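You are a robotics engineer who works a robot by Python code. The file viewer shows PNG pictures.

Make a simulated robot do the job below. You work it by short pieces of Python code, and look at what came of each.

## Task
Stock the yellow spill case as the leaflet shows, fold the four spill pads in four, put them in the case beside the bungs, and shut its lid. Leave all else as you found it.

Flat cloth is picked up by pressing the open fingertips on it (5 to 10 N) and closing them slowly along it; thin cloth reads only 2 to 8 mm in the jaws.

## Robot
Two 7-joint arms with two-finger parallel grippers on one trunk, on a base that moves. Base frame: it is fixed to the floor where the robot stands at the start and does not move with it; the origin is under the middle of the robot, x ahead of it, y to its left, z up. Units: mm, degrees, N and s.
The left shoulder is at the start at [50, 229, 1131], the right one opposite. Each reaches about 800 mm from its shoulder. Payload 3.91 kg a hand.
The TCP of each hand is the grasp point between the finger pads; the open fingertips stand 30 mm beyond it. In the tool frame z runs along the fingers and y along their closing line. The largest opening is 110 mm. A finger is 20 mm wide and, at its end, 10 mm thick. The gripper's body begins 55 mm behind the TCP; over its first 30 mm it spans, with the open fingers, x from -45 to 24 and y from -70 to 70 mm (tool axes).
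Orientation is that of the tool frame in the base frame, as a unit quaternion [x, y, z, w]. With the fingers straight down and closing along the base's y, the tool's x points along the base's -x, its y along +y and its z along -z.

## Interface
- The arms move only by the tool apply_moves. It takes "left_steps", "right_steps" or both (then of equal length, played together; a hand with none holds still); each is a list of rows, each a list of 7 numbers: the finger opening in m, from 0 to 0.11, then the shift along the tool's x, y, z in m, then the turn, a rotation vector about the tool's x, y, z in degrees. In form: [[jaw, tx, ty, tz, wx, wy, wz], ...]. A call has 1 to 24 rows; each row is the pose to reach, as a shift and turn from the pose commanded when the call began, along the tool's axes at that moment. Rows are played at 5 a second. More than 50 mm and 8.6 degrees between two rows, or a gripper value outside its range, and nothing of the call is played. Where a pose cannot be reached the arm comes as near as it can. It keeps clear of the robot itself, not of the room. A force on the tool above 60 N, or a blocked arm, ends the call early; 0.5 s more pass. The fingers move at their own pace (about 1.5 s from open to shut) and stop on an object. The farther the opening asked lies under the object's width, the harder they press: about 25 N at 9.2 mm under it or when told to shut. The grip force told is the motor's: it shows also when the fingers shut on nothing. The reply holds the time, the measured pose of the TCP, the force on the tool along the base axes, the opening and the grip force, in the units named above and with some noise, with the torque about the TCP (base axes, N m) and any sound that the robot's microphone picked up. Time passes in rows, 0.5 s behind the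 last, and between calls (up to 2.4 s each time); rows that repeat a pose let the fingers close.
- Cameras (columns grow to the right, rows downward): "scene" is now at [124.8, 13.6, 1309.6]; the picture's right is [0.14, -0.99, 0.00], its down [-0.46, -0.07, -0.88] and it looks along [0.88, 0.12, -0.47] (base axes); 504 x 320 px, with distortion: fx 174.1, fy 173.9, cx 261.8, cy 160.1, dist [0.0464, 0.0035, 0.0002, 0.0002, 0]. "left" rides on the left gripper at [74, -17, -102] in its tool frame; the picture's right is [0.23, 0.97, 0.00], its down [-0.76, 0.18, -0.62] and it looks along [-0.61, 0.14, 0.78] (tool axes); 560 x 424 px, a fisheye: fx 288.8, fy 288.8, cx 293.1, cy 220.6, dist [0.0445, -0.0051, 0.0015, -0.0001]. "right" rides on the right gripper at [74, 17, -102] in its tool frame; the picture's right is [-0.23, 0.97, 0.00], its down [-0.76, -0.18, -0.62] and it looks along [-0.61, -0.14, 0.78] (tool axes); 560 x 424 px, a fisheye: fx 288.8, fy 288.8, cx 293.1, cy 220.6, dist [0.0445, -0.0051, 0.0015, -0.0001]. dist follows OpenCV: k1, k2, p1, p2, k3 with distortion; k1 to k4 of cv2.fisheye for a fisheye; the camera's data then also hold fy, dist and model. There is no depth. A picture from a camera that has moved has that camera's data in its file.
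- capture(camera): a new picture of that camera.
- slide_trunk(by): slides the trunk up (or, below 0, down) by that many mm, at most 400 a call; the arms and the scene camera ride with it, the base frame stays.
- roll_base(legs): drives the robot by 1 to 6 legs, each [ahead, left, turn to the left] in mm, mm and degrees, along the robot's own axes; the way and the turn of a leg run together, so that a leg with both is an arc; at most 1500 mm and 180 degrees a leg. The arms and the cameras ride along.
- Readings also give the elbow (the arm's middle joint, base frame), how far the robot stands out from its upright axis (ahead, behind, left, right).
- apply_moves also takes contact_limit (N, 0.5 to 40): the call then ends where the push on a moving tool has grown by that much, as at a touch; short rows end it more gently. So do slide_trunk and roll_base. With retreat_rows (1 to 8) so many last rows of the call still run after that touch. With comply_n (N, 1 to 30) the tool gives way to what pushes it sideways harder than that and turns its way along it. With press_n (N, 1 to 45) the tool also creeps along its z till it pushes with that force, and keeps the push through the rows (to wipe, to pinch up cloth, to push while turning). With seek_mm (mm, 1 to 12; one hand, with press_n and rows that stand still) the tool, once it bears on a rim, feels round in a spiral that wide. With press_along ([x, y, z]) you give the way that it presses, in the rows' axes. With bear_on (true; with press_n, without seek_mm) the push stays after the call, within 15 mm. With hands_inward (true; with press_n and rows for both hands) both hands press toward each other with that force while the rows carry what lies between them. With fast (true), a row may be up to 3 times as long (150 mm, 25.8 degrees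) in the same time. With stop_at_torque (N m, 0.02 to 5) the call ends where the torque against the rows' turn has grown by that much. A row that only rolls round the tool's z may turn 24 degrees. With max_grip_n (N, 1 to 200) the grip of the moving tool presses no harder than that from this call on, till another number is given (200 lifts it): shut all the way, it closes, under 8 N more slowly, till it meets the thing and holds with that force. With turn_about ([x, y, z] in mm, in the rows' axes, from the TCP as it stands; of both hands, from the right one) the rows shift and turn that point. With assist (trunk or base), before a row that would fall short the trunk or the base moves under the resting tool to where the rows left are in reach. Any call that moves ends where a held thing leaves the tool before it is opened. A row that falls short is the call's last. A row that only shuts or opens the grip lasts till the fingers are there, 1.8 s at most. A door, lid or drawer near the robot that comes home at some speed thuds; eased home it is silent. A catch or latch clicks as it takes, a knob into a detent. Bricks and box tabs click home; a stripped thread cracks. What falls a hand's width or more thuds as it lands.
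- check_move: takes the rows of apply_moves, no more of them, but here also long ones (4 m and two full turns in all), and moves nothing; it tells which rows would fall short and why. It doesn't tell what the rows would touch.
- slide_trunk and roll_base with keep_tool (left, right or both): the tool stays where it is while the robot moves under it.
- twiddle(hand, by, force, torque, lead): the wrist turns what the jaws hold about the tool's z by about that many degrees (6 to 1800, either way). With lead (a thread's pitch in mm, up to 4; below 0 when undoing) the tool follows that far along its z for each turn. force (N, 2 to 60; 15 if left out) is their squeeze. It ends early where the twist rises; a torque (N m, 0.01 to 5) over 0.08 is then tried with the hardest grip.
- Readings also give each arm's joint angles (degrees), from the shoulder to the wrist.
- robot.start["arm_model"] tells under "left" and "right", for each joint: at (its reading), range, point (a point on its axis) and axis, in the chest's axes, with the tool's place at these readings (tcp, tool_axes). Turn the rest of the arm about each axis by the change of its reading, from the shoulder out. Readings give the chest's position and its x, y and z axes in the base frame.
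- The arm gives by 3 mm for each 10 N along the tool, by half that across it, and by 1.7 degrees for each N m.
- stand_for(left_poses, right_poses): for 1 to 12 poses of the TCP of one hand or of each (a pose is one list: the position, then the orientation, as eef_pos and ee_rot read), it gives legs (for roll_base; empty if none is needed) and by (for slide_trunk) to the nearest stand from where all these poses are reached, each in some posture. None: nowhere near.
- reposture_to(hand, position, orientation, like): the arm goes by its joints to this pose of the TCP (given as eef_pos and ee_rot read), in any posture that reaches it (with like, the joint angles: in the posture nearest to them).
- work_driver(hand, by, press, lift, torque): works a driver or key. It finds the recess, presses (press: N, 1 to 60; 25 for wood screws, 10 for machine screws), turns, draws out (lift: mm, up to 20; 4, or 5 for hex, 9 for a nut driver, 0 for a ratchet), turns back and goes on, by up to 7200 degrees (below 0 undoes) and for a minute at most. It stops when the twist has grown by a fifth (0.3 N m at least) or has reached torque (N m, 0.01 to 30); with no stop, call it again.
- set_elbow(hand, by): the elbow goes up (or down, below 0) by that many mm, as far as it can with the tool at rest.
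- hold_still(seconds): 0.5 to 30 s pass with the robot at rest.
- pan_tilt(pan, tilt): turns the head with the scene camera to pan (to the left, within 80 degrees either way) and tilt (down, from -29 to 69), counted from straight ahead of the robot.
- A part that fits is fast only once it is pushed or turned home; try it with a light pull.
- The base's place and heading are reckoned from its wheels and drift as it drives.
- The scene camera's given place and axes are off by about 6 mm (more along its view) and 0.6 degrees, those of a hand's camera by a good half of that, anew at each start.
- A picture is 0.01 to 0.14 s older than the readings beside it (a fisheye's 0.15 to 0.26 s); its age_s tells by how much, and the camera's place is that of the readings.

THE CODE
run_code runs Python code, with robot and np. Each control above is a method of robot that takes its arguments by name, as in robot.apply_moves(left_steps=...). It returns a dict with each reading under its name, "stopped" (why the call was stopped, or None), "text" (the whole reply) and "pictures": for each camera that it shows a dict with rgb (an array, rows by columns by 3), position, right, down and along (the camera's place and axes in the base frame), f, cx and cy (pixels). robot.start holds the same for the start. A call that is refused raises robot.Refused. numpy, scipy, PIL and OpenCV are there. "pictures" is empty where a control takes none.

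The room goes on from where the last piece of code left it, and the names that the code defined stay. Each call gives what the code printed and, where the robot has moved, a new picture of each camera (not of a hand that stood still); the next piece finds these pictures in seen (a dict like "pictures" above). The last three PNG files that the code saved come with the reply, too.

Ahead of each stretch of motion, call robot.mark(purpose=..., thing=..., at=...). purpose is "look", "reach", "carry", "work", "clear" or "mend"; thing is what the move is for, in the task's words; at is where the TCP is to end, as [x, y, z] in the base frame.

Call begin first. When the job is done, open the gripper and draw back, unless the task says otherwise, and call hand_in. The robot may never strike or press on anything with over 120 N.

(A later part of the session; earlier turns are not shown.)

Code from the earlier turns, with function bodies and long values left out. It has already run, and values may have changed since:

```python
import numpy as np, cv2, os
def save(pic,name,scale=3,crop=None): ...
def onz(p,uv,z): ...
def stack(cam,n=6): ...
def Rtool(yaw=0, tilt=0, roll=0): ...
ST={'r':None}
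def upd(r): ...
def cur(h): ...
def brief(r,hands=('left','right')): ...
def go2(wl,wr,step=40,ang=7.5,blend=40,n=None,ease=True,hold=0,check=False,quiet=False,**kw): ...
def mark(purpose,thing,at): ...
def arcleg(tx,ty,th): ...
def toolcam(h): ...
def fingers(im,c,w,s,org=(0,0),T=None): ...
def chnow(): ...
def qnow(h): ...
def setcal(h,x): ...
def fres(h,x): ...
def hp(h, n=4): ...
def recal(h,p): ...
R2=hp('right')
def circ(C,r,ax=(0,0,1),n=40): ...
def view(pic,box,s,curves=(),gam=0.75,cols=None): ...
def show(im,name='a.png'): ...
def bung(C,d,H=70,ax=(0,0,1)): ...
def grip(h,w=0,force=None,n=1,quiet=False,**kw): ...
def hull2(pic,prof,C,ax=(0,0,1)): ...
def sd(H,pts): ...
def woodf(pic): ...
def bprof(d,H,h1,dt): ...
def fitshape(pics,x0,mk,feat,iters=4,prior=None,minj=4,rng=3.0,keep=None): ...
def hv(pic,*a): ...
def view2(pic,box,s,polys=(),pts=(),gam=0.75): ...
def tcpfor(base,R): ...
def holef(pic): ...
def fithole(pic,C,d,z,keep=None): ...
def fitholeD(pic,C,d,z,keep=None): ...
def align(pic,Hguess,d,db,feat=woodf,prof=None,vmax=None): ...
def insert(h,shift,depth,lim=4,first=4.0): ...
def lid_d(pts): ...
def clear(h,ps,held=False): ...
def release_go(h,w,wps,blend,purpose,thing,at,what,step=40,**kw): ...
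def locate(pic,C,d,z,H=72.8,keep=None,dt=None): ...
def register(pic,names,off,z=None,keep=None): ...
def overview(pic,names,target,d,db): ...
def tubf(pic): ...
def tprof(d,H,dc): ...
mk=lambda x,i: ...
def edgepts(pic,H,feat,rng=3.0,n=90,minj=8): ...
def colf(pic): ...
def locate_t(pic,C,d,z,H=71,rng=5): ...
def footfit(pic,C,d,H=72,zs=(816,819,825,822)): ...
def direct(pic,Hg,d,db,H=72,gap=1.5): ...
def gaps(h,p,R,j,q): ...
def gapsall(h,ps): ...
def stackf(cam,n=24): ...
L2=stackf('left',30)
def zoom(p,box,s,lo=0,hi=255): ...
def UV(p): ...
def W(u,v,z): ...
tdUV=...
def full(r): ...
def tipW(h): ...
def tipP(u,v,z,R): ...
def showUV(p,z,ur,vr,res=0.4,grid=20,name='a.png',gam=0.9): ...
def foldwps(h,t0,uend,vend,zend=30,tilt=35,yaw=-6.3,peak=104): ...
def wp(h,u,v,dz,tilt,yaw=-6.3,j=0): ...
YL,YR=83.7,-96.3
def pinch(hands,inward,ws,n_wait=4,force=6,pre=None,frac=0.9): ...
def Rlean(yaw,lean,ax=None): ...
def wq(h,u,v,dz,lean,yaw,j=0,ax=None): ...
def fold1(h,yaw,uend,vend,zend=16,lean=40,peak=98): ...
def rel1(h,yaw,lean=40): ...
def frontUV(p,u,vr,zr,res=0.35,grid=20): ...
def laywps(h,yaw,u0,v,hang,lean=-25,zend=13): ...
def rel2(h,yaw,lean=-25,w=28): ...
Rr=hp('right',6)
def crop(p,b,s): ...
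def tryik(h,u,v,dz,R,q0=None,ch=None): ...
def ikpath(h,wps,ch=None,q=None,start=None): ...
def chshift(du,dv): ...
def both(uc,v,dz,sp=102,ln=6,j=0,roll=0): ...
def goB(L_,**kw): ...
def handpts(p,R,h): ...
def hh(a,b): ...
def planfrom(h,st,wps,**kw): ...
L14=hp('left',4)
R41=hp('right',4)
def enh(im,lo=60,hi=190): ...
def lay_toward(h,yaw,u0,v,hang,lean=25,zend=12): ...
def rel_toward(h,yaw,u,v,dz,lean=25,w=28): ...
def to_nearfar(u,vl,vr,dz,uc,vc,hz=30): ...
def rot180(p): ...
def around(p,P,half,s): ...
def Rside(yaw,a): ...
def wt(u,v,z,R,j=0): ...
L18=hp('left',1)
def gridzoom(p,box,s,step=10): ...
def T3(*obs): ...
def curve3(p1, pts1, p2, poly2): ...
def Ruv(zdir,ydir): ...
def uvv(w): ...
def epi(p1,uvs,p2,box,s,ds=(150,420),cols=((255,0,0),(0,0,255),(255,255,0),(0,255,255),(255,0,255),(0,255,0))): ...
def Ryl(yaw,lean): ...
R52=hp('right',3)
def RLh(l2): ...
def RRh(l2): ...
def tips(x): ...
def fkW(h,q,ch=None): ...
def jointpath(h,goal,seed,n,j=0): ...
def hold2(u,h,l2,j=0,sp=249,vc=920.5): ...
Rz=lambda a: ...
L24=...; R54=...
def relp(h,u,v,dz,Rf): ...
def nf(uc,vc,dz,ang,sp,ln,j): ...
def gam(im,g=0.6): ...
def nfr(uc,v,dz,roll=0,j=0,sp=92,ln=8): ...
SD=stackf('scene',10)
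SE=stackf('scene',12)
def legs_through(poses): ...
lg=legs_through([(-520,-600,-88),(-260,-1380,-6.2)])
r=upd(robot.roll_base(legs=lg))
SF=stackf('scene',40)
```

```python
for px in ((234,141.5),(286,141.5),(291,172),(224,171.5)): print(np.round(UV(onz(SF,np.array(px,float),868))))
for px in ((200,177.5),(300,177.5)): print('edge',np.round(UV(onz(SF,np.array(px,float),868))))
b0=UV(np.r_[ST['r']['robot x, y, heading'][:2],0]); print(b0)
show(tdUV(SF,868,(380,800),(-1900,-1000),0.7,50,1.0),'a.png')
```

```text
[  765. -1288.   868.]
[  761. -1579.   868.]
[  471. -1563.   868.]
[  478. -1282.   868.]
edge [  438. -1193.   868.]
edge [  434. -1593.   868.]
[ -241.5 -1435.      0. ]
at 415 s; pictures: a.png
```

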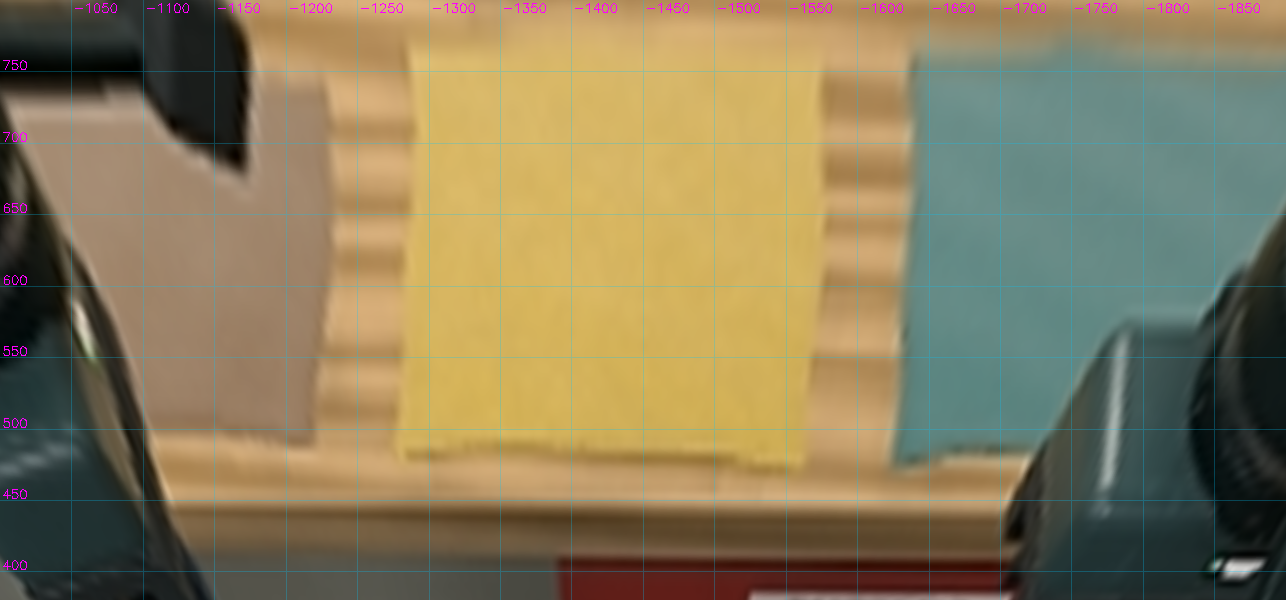

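```python
mark('look','fourth spill pad',W(618,-1435,1020))
r=upd(robot.roll_base(legs=legs_through([(120,-1435,-6.8)]))); brief(r,())
b0=UV(np.r_[ST['r']['robot x, y, heading'][:2],0]); print(b0,tipW('left'),tipW('right'))
R59=hp('right',6)
r=go2([wt(615,-1307,992,Rtool(YL,0),42)],[wt(560,-1600,990,Rtool(-50,0),42),wt(615,-1563,987,Rtool(YR,0),42)],ang=8.2)
L28=hp('left',12); R60=hp('right',12); S=stack('scene',6)
save(L28,'l.png',3,crop=(60,0,500,260)); save(R60,'r.png',3,crop=(60,0,500,260)); save(S,'s.png',3)
```

```text
t 417.5 stopped: None base [-27.0, -1432.8, -6.8] chest z 1126.1
[  127.9 -1427.3     0. ] [  540.2 -1246.6   993.3] [  518.8 -1625.9   991.8]
t 420.6 stopped: None base [-30.0, -1433.9, -6.6] chest z 1125.2
  left [471.2, -1366.0, 1021.8] ypr [83.5  0.1  0.1] w 41.4 grip 0.1 F [0.0, -0.1, -0.4] T [0.02, 0.03, 0.0] 
    q [109.2, 30.6, -101.4, 90.2, -73.5, 88.8, -32.3] elb [323.8, -1103.9, 1213.1]
  right [443.4, -1620.2, 1016.5] ypr [-96.2   0.   -0.3] w 42.5 grip 0.1 F [-0.3, 0.3, -0.5] T [-0.05, -0.02, 0.02] 
    q [117.1, 28.4, -113.8, 90.0, -65.8, 80.9, -35.8] elb [231.9, -1828.8, 1247.0]
  >> left joints allow a turn about the tool's z of: [140.0, -220.0]
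  >> right joints allow a turn about the tool's z of: [220.0, -140.0]
at 421 s; pictures: scene, right, left, l.png, r.png, s.png
```

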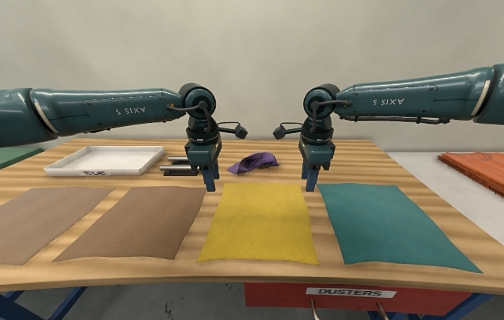

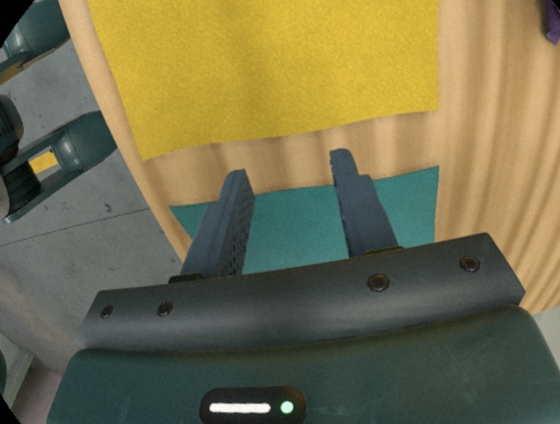

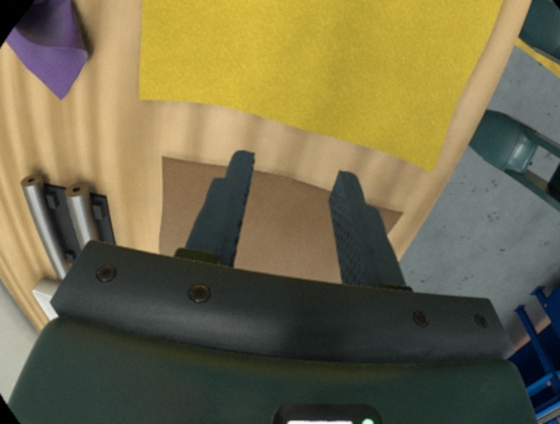

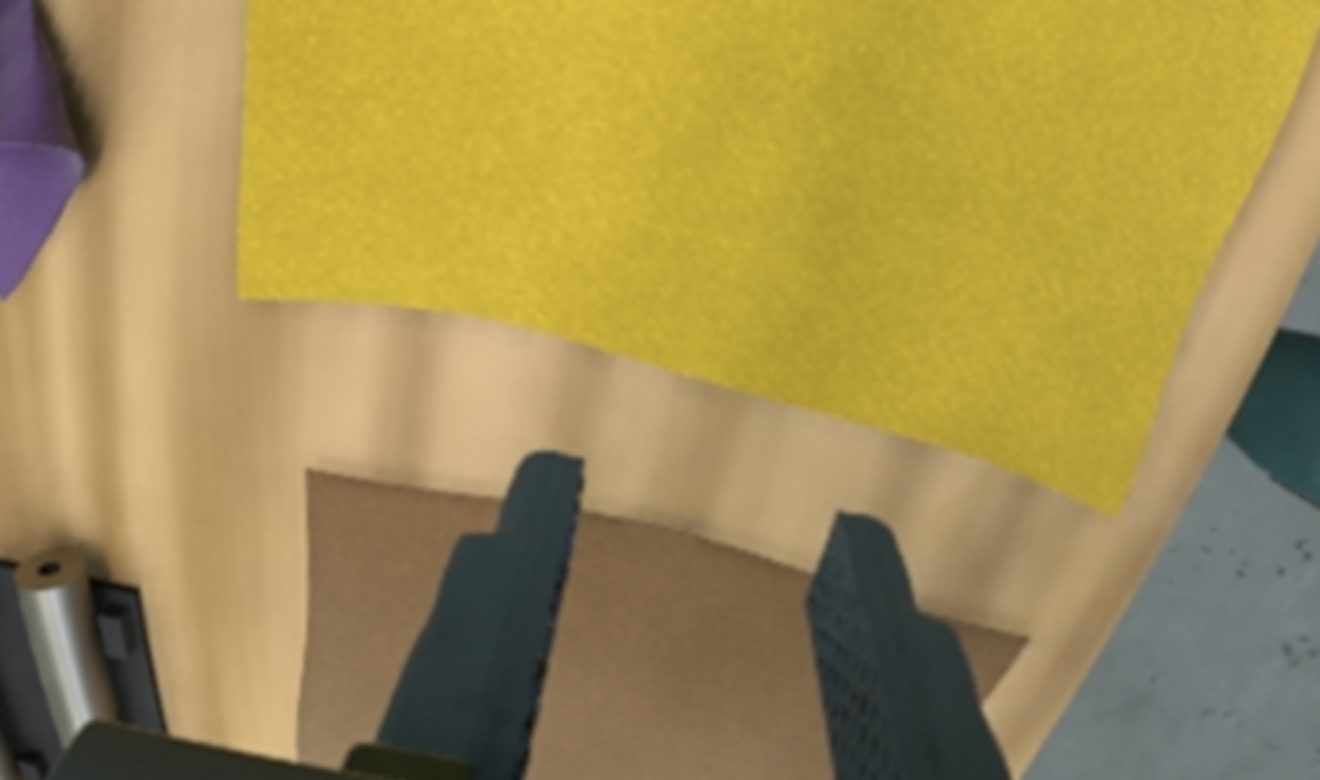

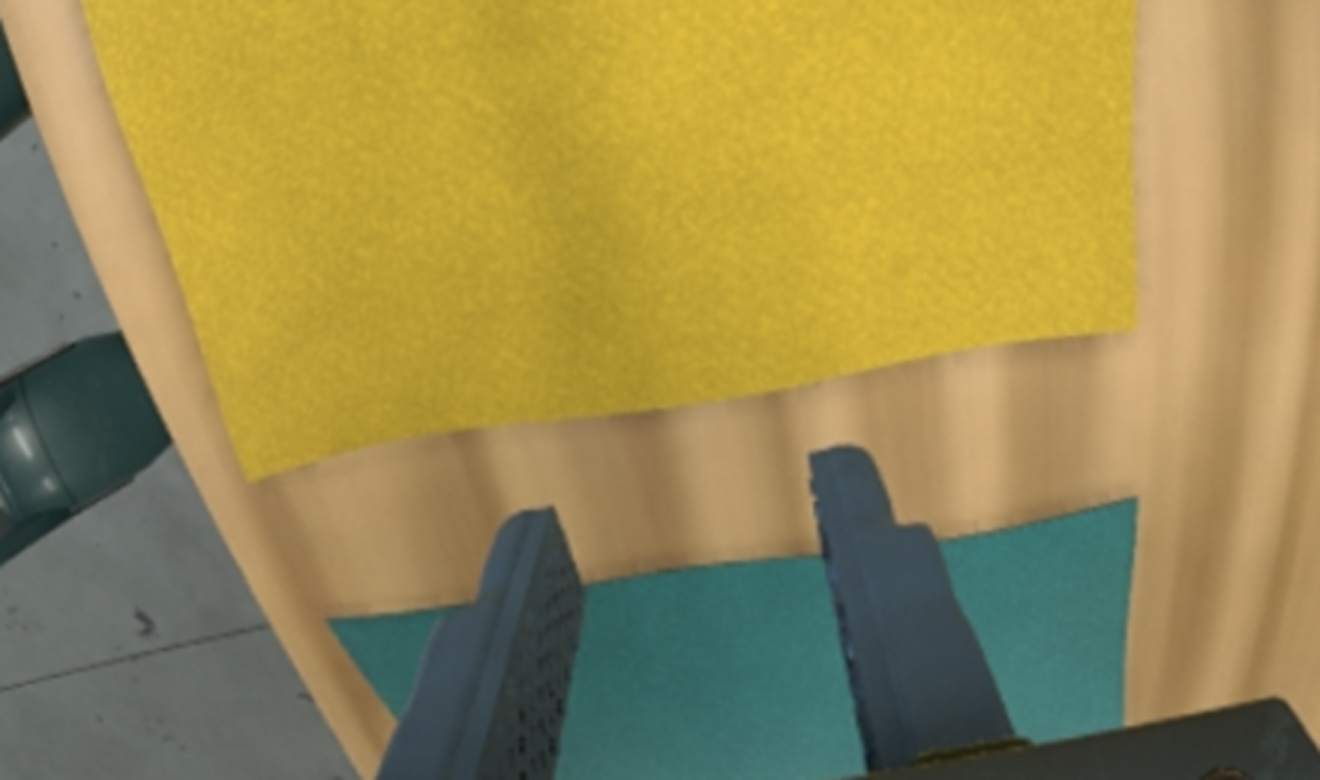

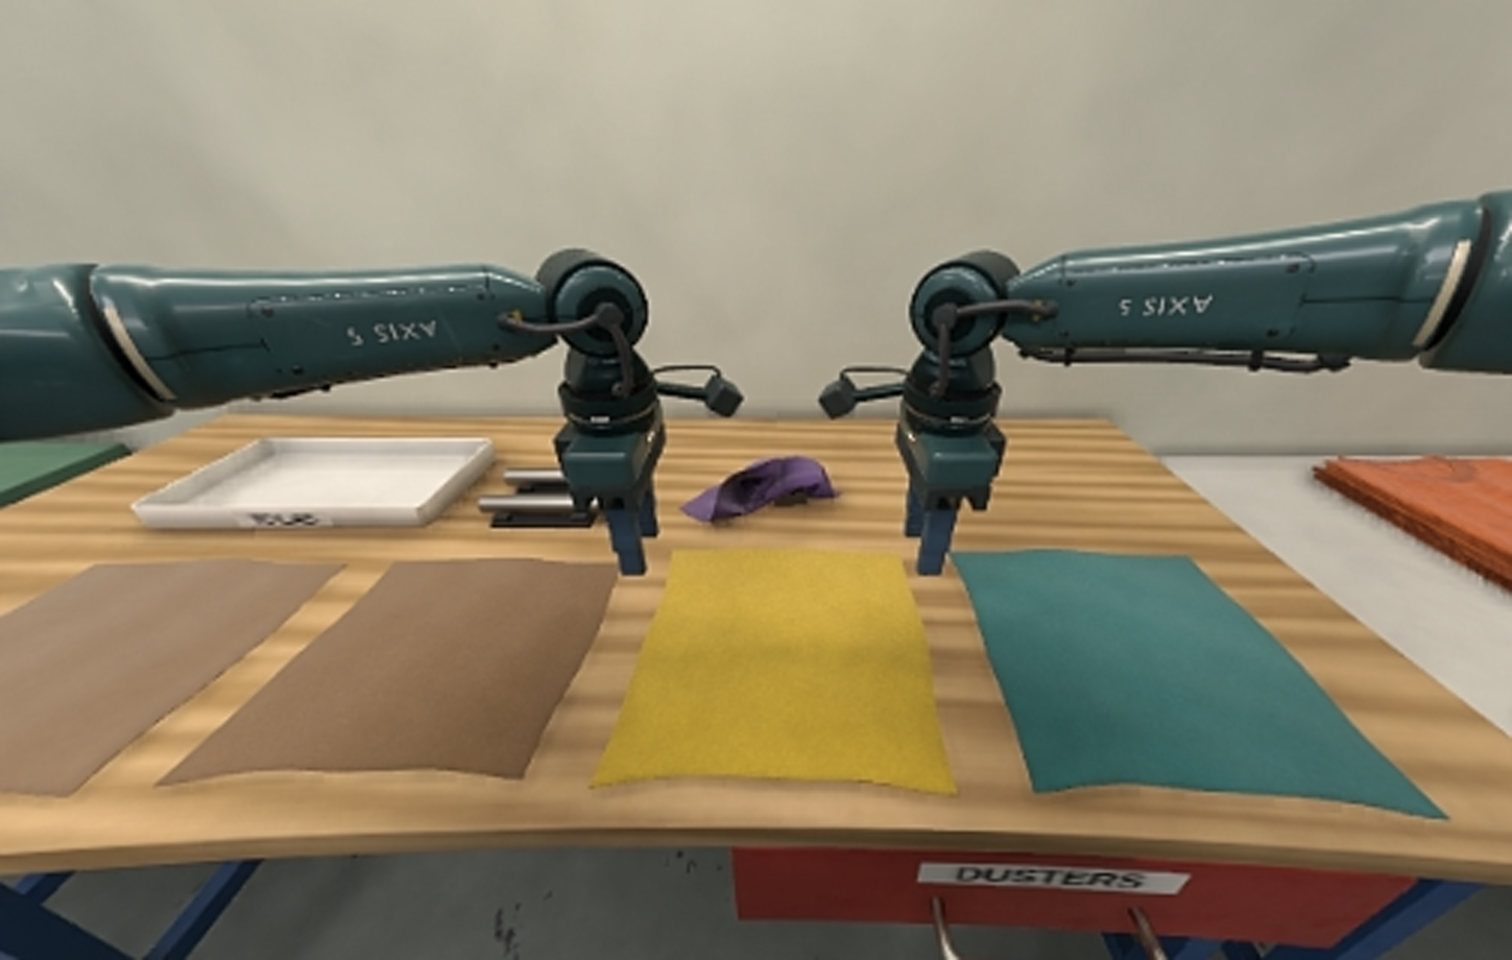

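```python
def patch(p,z,ur,vr,res=0.4):
    im=tdUV(p,z,ur,vr,res,0,1.0).astype(np.float32); g=im@np.array([0.35,0.55,0.1],np.float32)
    lo=cv2.GaussianBlur(g,(0,0),12); return (g/lo-1)
def spec(h_,res=0.4):
    n=min(h_.shape); x=h_[:n,:n]*np.outer(np.hanning(n),np.hanning(n)); F_=np.abs(np.fft.fftshift(np.fft.fft2(x)))**2/(n**4)/0.14
    f=np.hypot(*np.meshgrid(*(2*[np.fft.fftshift(np.fft.fftfreq(n,res))])))
    return [round(float(np.sqrt(F_[(f>=a)&(f<b)].sum()))*100,2) for a,b in ((0.05,0.1),(0.1,0.2),(0.2,0.3),(0.3,0.5))]
P_={'grey R':patch(R41,819,(560,620),(985,1045)),'grey L':patch(L14,819,(560,620),(1185,1245)),'white R':patch(Rr,821,(530,590),(670,730)),'cream R':patch(R54,824,(560,620),(812,872)),
    'yellow R':patch(R60,868,(590,650),(-1560,-1500)),'yellow L':patch(L28,868,(590,650),(-1370,-1310)),'teal R':patch(R60,868,(580,640),(-1710,-1650)),'tan L':patch(L28,868,(590,650),(-1215,-1155))}
for k,v in P_.items(): print(k,spec(v))
ims=[]
for k,v in P_.items():
    im=cv2.resize(np.clip(128+v*1500,0,255).astype(np.uint8),None,fx=2.4,fy=2.4); cv2.putText(im,k,(5,18),0,0.6,255,2); ims.append(im)
show(np.vstack([np.hstack(ims[:4]),np.hstack(ims[4:])]),'a.png')
```

```text
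grey R [0.7, 1.08, 1.07, 0.65]
grey L [0.53, 0.87, 0.68, 0.36]
white R [0.54, 0.85, 0.94, 0.62]
cream R [0.45, 0.92, 1.02, 0.82]
yellow R [0.6, 1.03, 1.03, 0.59]
yellow L [0.55, 0.85, 0.8, 0.37]
teal R [0.49, 0.82, 0.64, 0.34]
tan L [1.1, 0.91, 0.37, 0.18]
at 421 s; pictures: a.png
```

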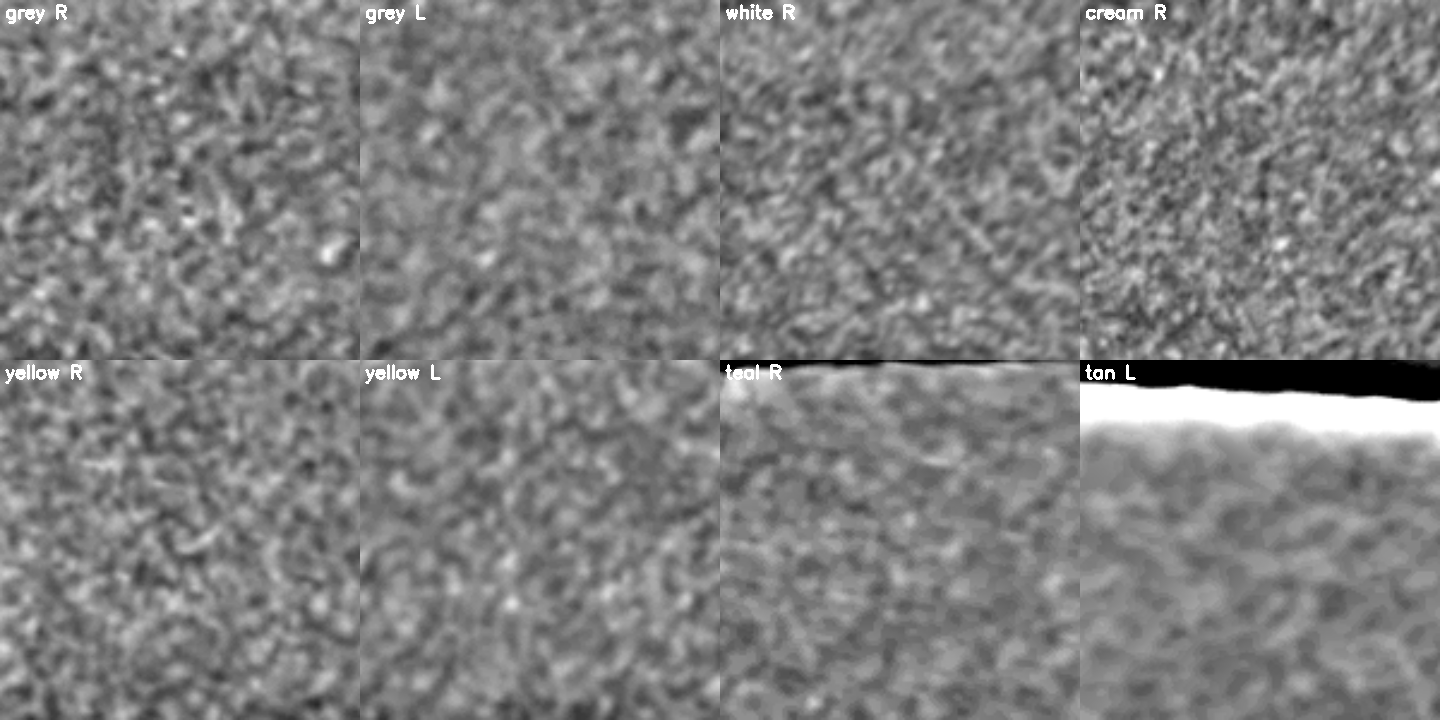

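```python
show(R59['rgb'].repeat(2,0).repeat(2,1),'r.png'); print(np.round(UV(R59['position'])))
SG=stackf('scene',60)
g=SG['f32']@np.array([0.35,0.55,0.1],np.float32); hpz=g/cv2.GaussianBlur(g,(0,0),2.5)-1
im=np.clip(128+hpz*3500,0,255).astype(np.uint8)[140:280,0:504]
show(cv2.resize(im,None,fx=3,fy=3,interpolation=cv2.INTER_CUBIC),'a.png')
for k,(x0,x1) in {'tan1':(5,45),'tan2':(110,170),'yellow':(225,295),'teal':(350,410)}.items(): print(k,round(float(hpz[205:240,x0:x1].std()*100),2))
P2={'yellow':patch(R59,868,(490,550),(-1570,-1510)),'teal':patch(R59,868,(490,550),(-1715,-1655))}
for k,v in P2.items(): print(k,spec(v))
show(np.hstack([cv2.resize(np.clip(128+v*1500,0,255).astype(np.uint8),None,fx=3,fy=3) for v in P2.values()]),'b.png')
```

```text
[  427. -1608.  1112.]
tan1 0.57
tan2 1.49
yellow 1.1
teal 0.91
yellow [0.5, 0.89, 0.93, 0.48]
teal [0.61, 1.09, 1.05, 0.53]
at 421 s; pictures: r.png, a.png, b.png
```

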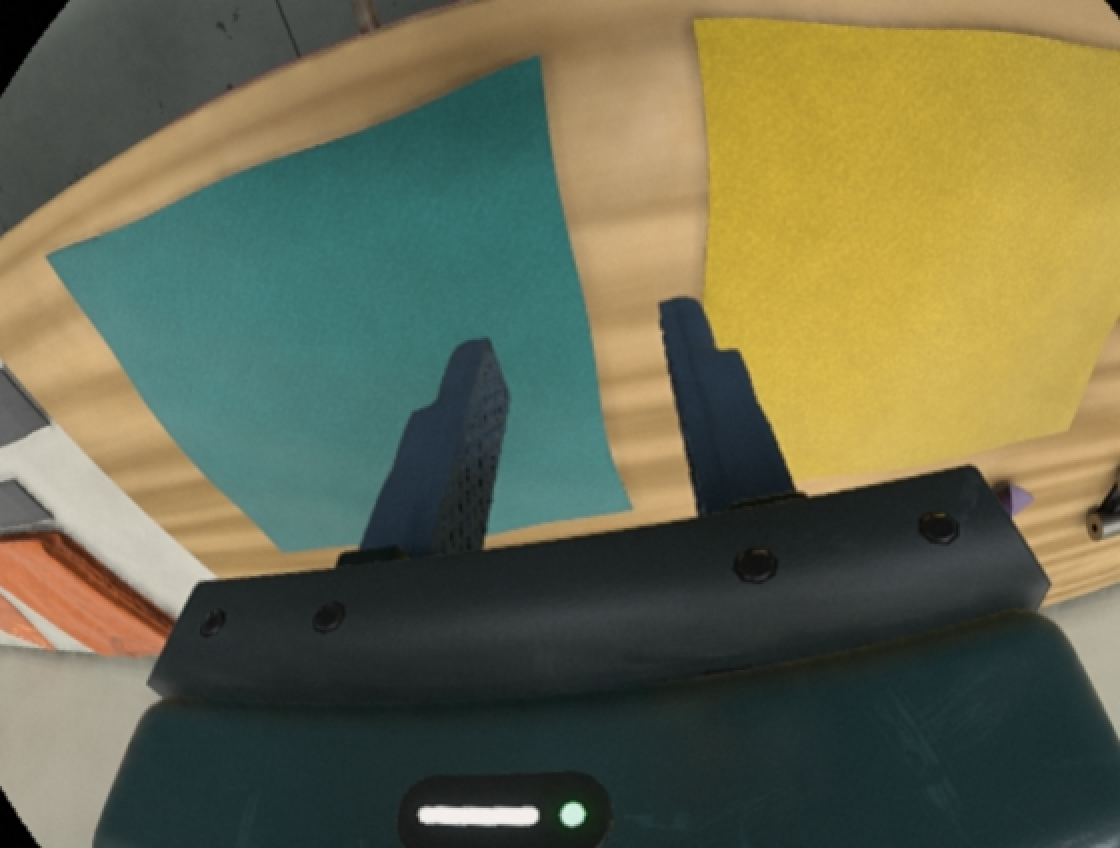

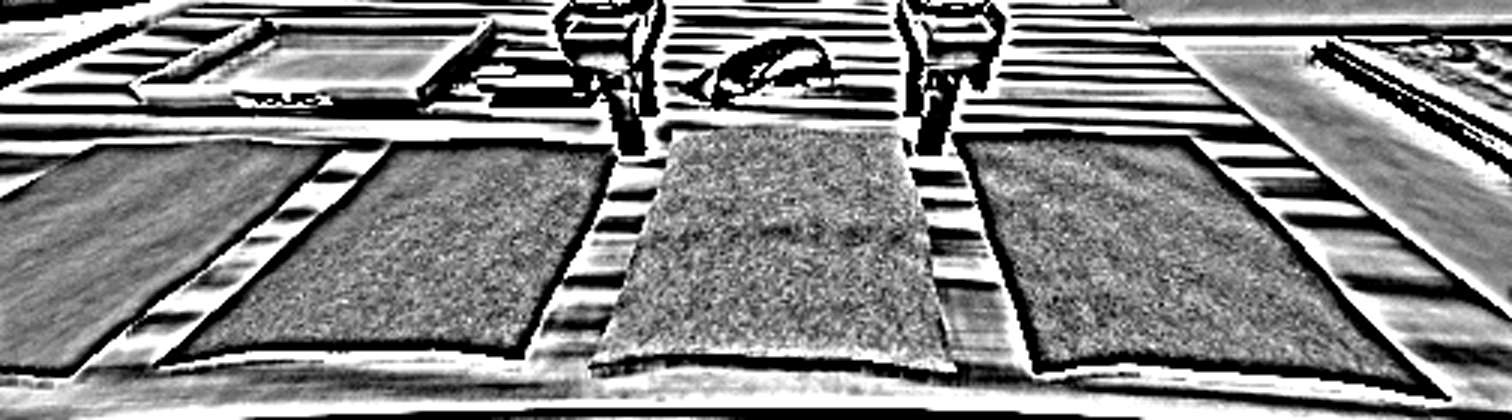

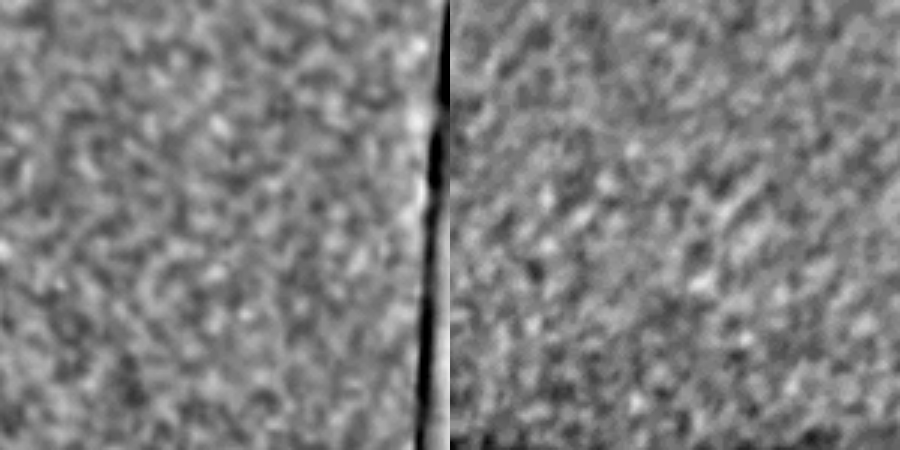

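```python
mark('look','fourth spill pad',cur('right')[0])
r=upd(robot.pan_tilt(pan=-75,tilt=14))
SH=stackf('scene',24); save(SH,'a.png',3)
```

```text
at 422 s; pictures: scene, a.png
```

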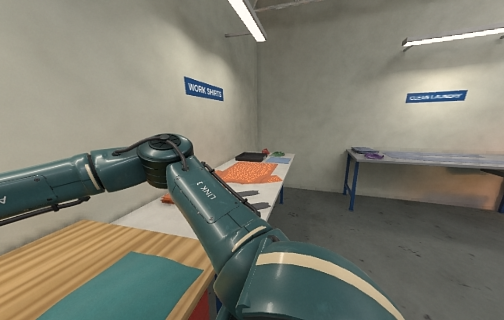

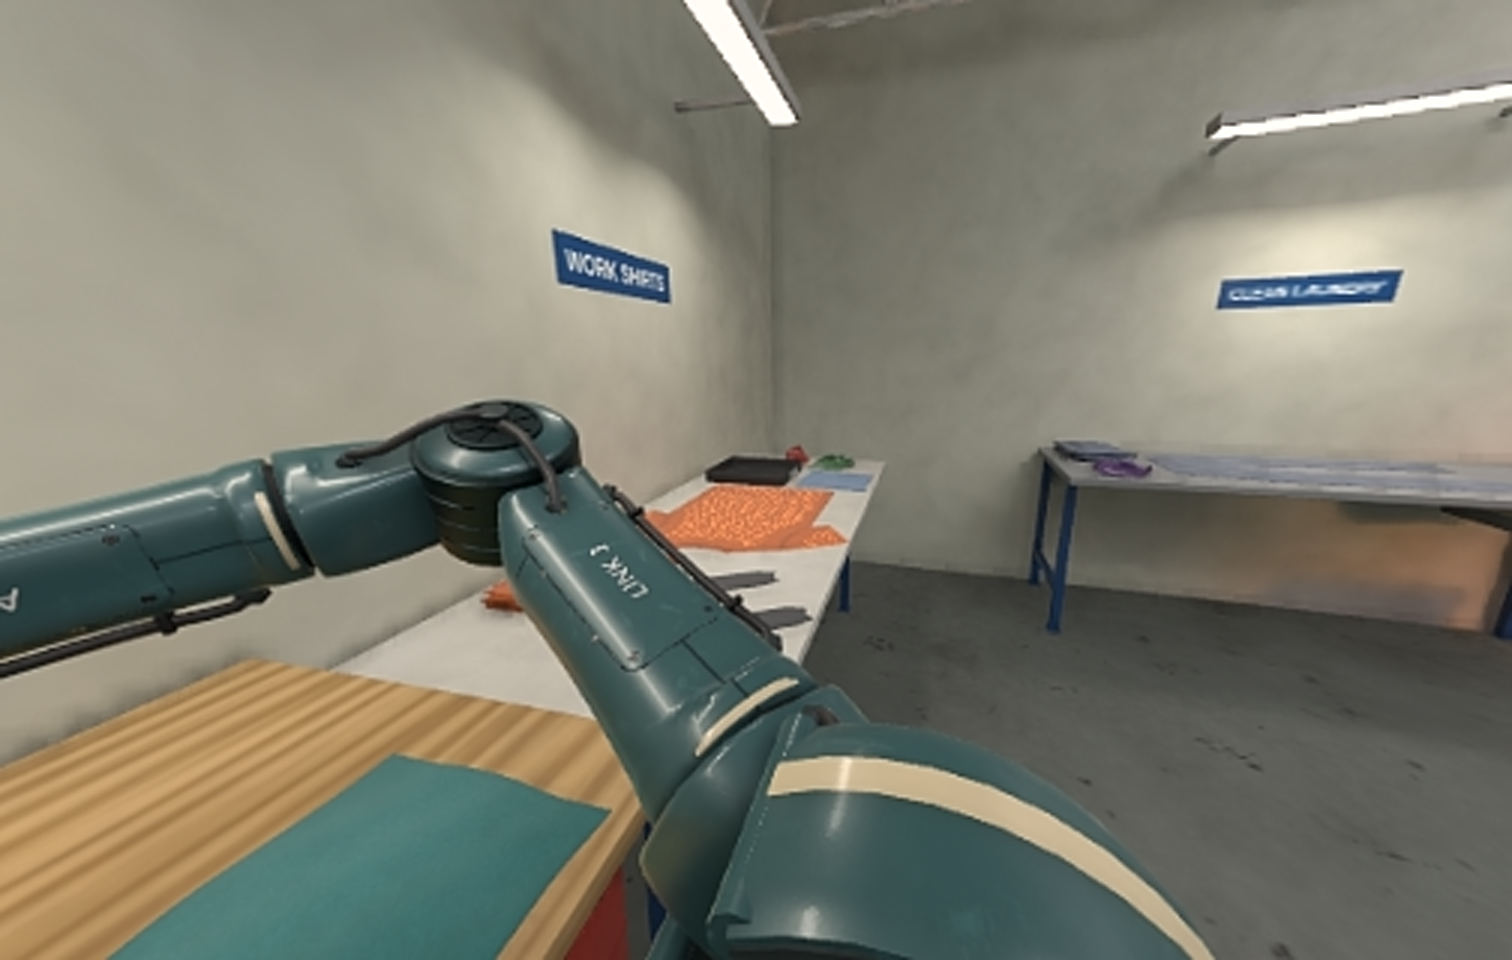

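```python
show(zoom(SH,(205,140,305,215),14,20,230),'a.png'); show(zoom(SH,(340,135,504,180),10,20,220),'b.png')
show(np.hstack([tdUV(SH,820,(250,1150),(-4800,-2000),2.2,100,1.0)]),'c.png')
```

```text
at 422 s; pictures: a.png, b.png, c.png
```

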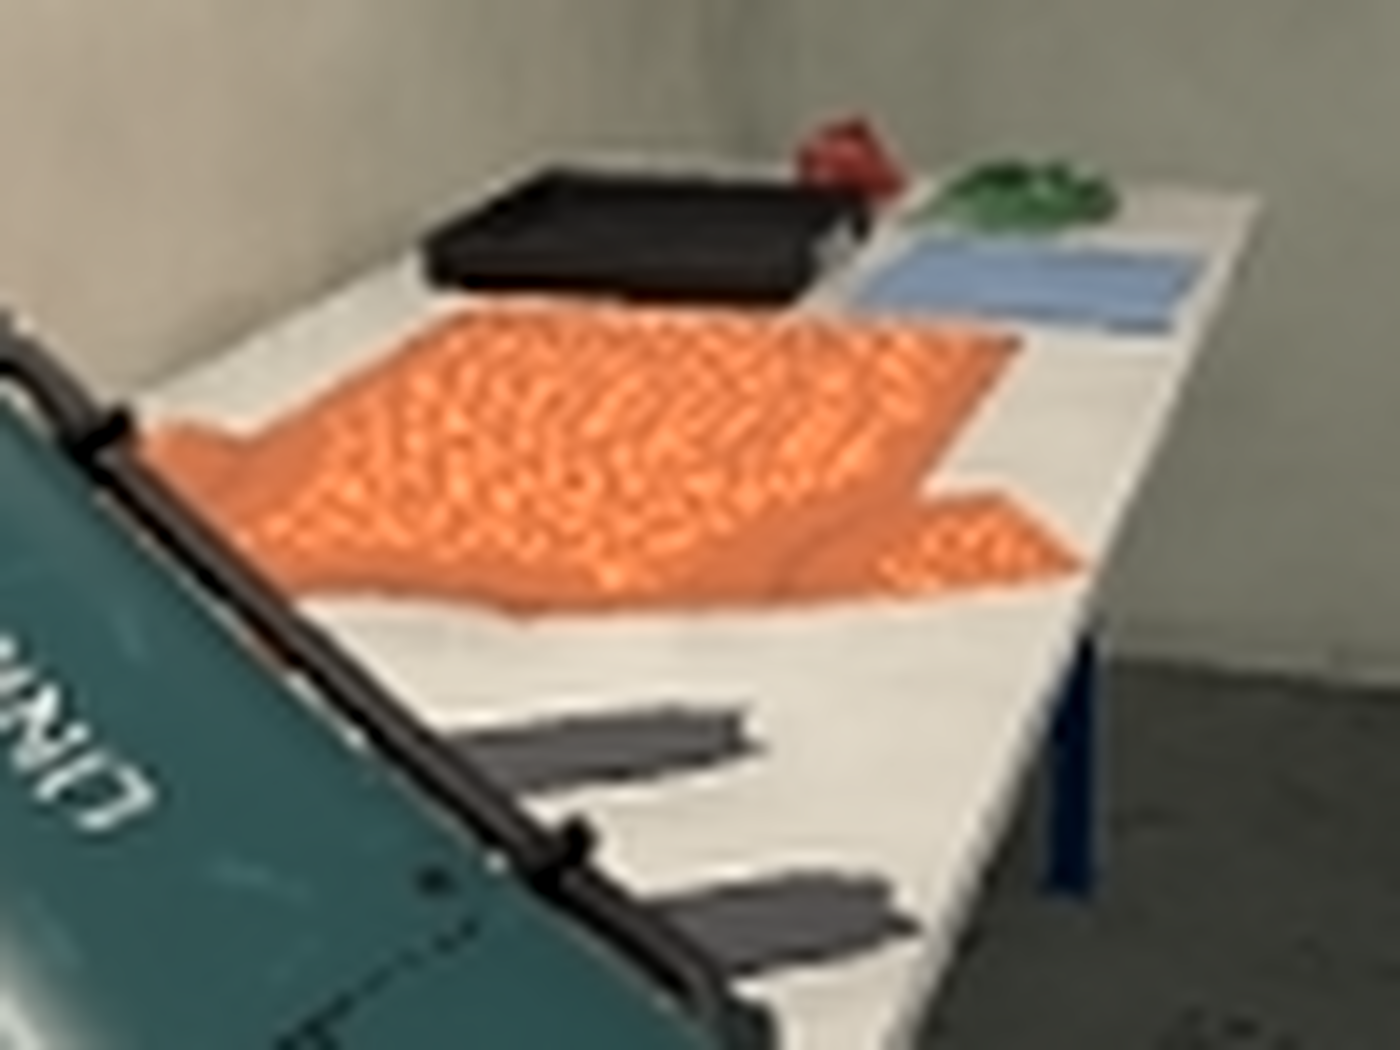

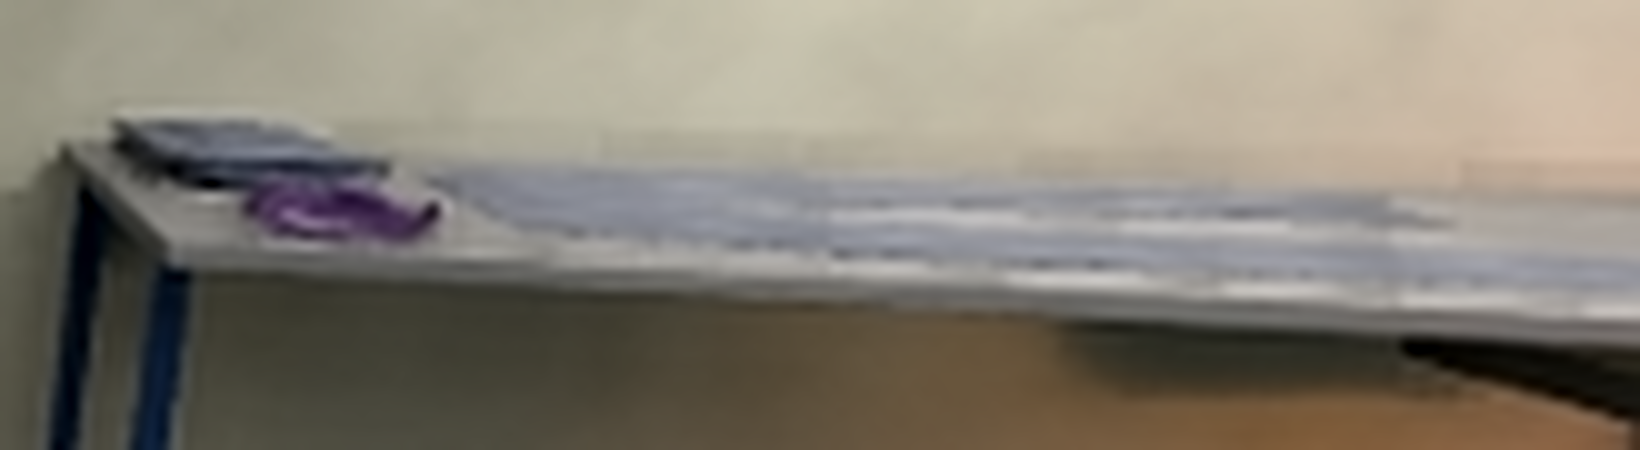

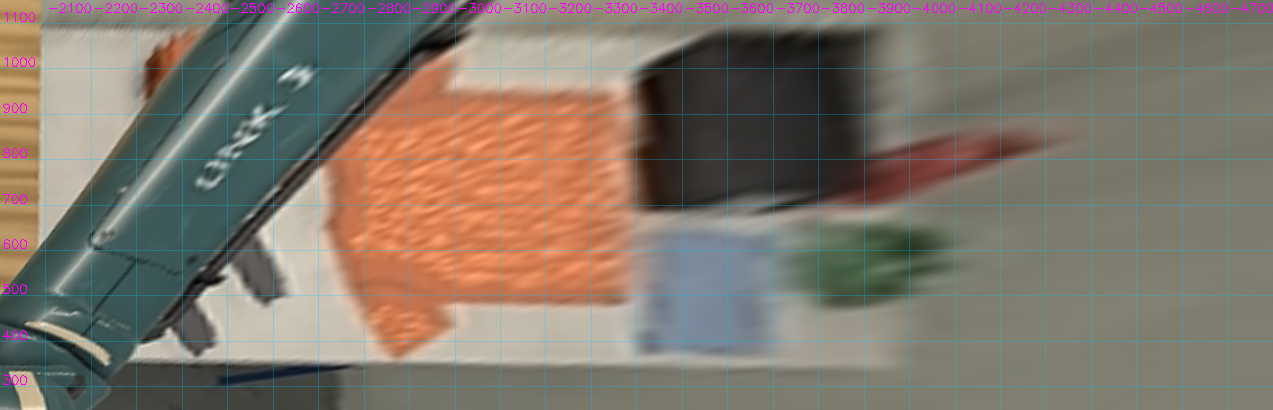

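```python
P0_=robot.start['pictures']
show(np.vstack([np.hstack([rot180(P0_['left']),rot180(P0_['right']),rot180(L2)]),np.hstack([rot180(L18),rot180(R52),rot180(L24)])]),'a.png')
# ribs of the leaflet's stand
print('right view rib tip',np.round(UV(onz(R2,np.array([560-(705-560),424-283.]),821))),'plate corner',np.round(UV(onz(R2,np.array([560-(770-560),424-290.]),821))))
print('left view rib tip',np.round(UV(onz(L18,np.array([128/2,50/2.]),821))),'plate corner',np.round(UV(onz(L18,np.array([86/2,103/2.]),821))))
```

```text
right view rib tip [1092.  342.  821.] plate corner [1093.  257.  821.]
left view rib tip [1105.  613.  821.] plate corner [1103.  704.  821.]
at 422 s; pictures: a.png
```

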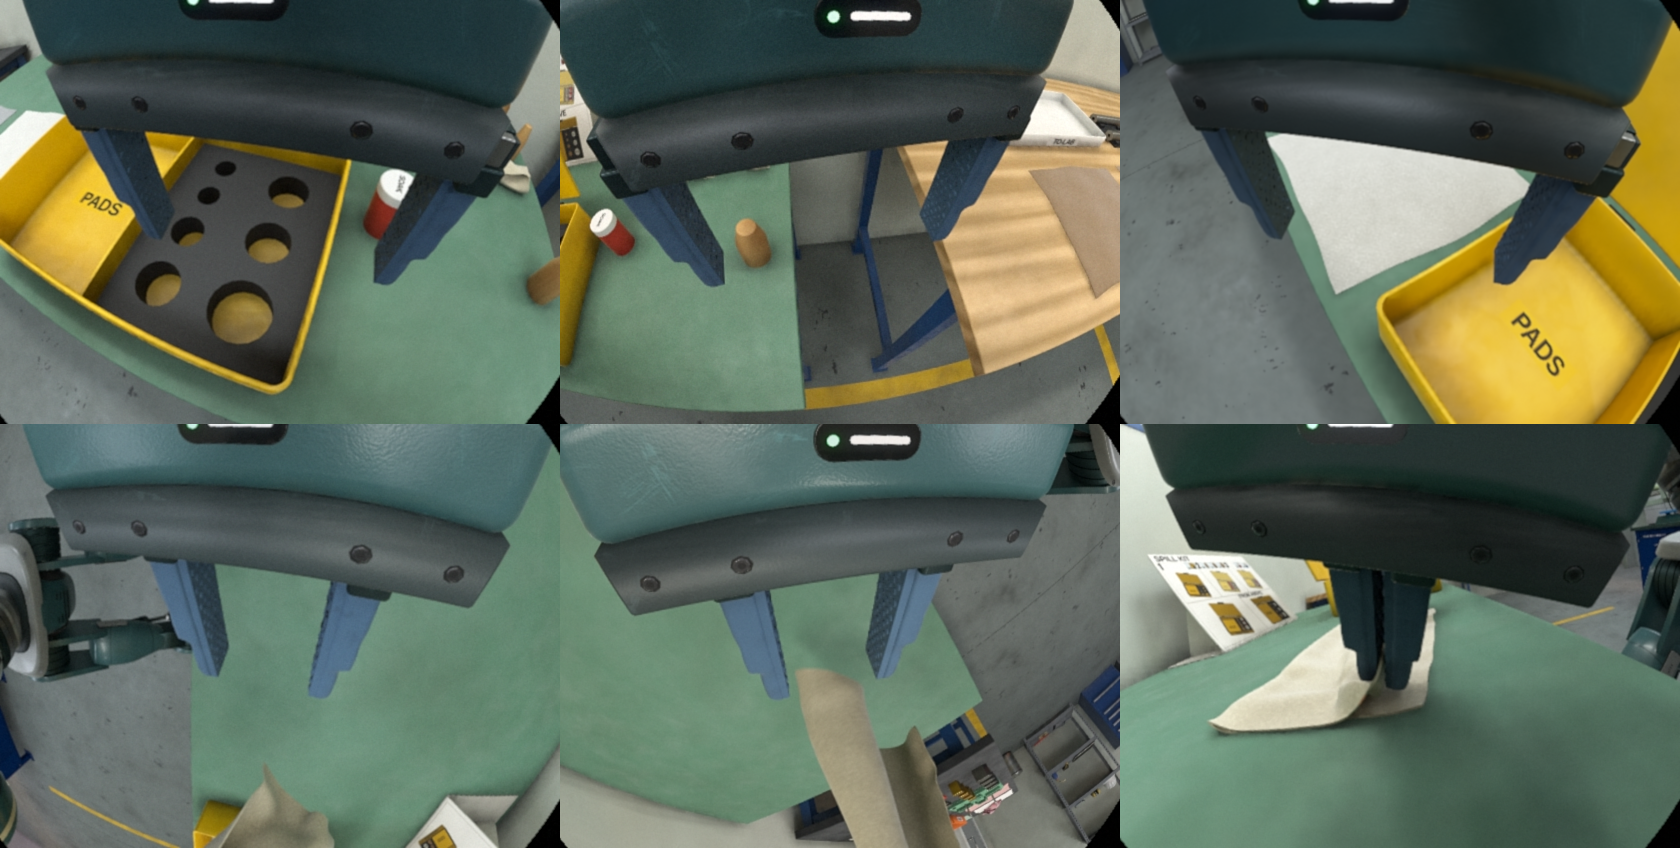

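```python
def mask_of(im,ref,tol):
    lab=cv2.cvtColor(im,cv2.COLOR_RGB2LAB).astype(np.float32); d=np.hypot(lab[...,1]-lab[ref][1],lab[...,2]-lab[ref][2]); return (d<tol).astype(np.uint8)
# bench height from corners seen in two right-hand pictures
A=T3((R59,(347.5,9.5)),(R60,(60+248/3-.33,481/3-.33)))
B=T3((R59,(270,28.5)),(R60,(60+329/3-.33,619/3-.33)))
C=T3((R59,(315.5,255)),(R60,(60+1137/3-.33,497/3-.33)))
zb=np.mean([A[2],B[2],C[2]]); print(zb)
show(np.hstack([tdUV(R59,zb,(440,800),(-1960,-1260),0.6,20,1.0)]),'a.png')
show(np.hstack([tdUV(L28,zb+4,(440,800),(-1400,-1260),0.4,20,1.0),tdUV(R60,zb,(440,800),(-1680,-1480),0.4,20,1.0)]),'b.png')
show(tdUV(SG,zb+2,(440,800),(-1960,-900),0.65,20,1.0),'c.png')
```

```text
[  460.3 -1568.3   879.6] [3.1, 2.3]
[  463.3 -1627.4   879.2] [2.8, 1.9]
[  746.3 -1640.1   879.1] [0.4, 0.6]
879.2939679843959
at 422 s; pictures: a.png, b.png, c.png
```

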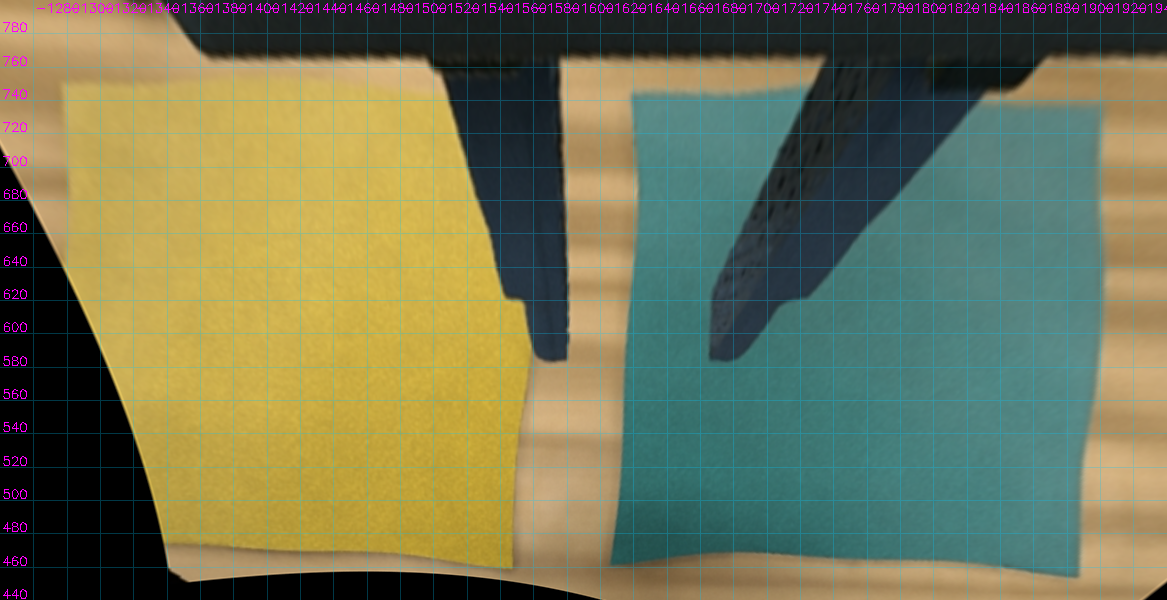

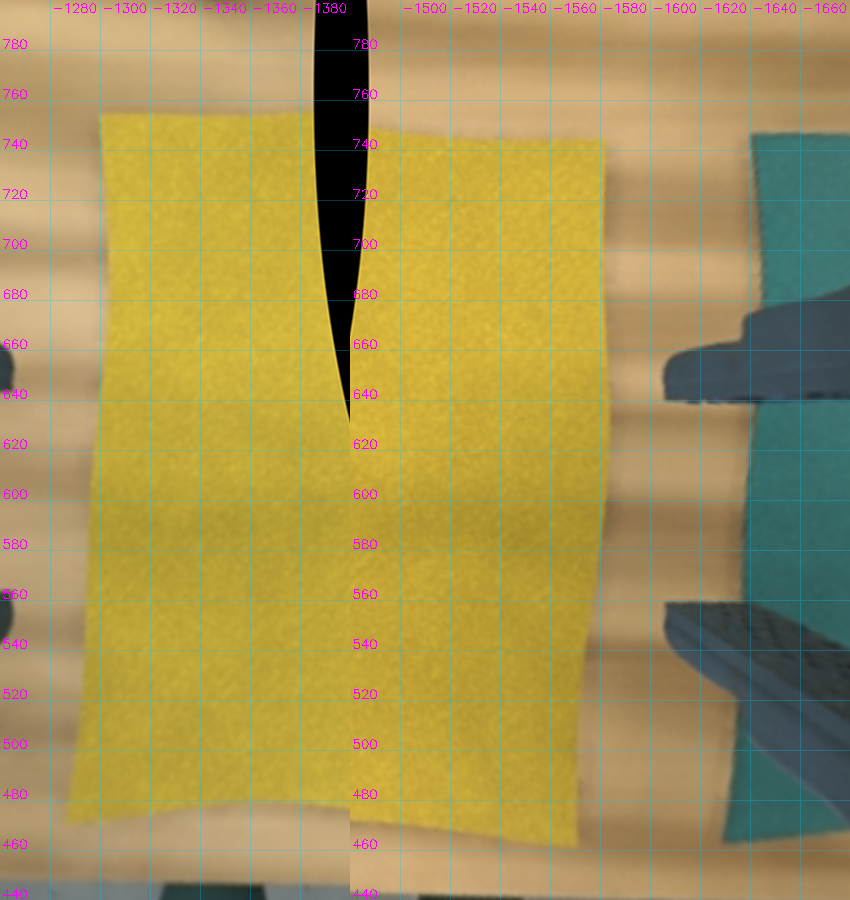

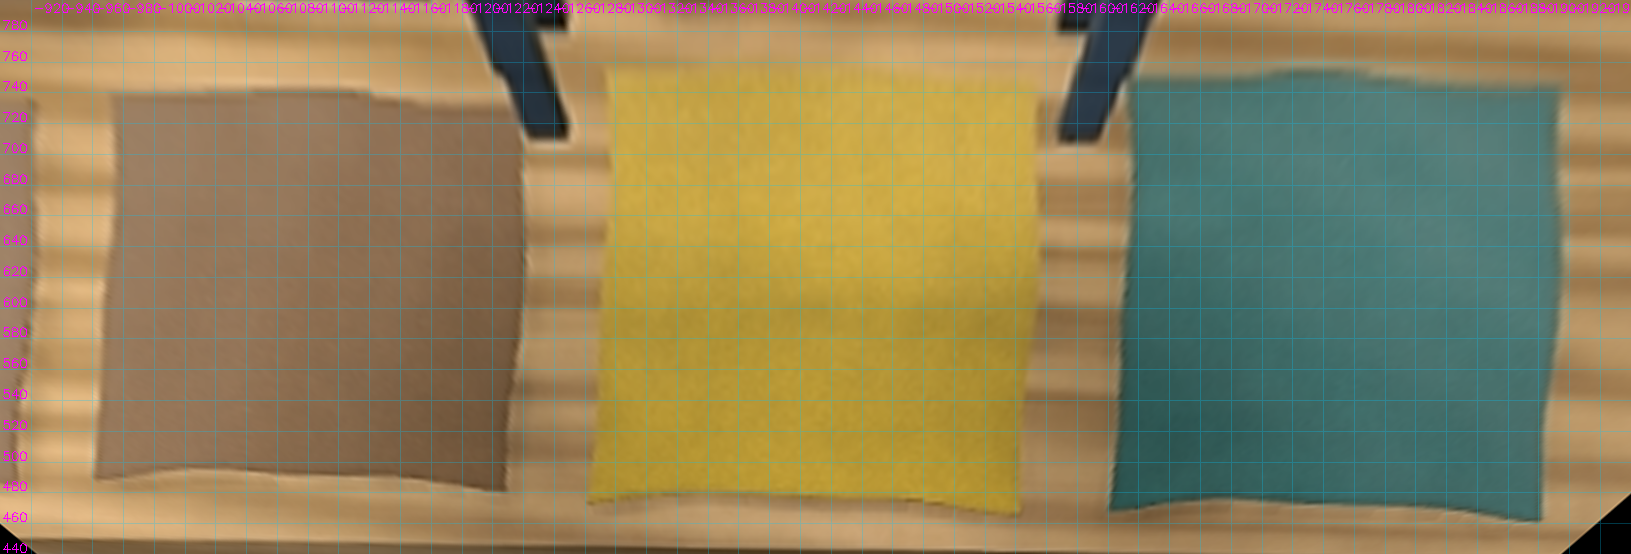

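```python
brief(ST['r'])
```

```text
t 422.5 stopped: None base [-30.0, -1434.0, -6.6] chest z 1125.2
  left [471.2, -1365.9, 1021.8] ypr [83.5  0.2  0. ] w 41.4 grip 0.0 F [0.1, -0.2, -0.3] T [0.04, 0.04, 0.0] 
    q [109.3, 30.6, -101.4, 90.3, -73.5, 88.8, -32.2] elb [323.8, -1103.9, 1213.1]
  right [443.4, -1620.4, 1016.5] ypr [-96.1   0.   -0.3] w 42.5 grip 0.1 F [-0.2, 0.4, -0.4] T [-0.06, 0.0, 0.02] 
    q [117.1, 28.5, -113.8, 90.1, -65.8, 80.9, -35.9] elb [232.1, -1830.0, 1247.1]
at 422 s; pictures: none, as the robot has not moved
```

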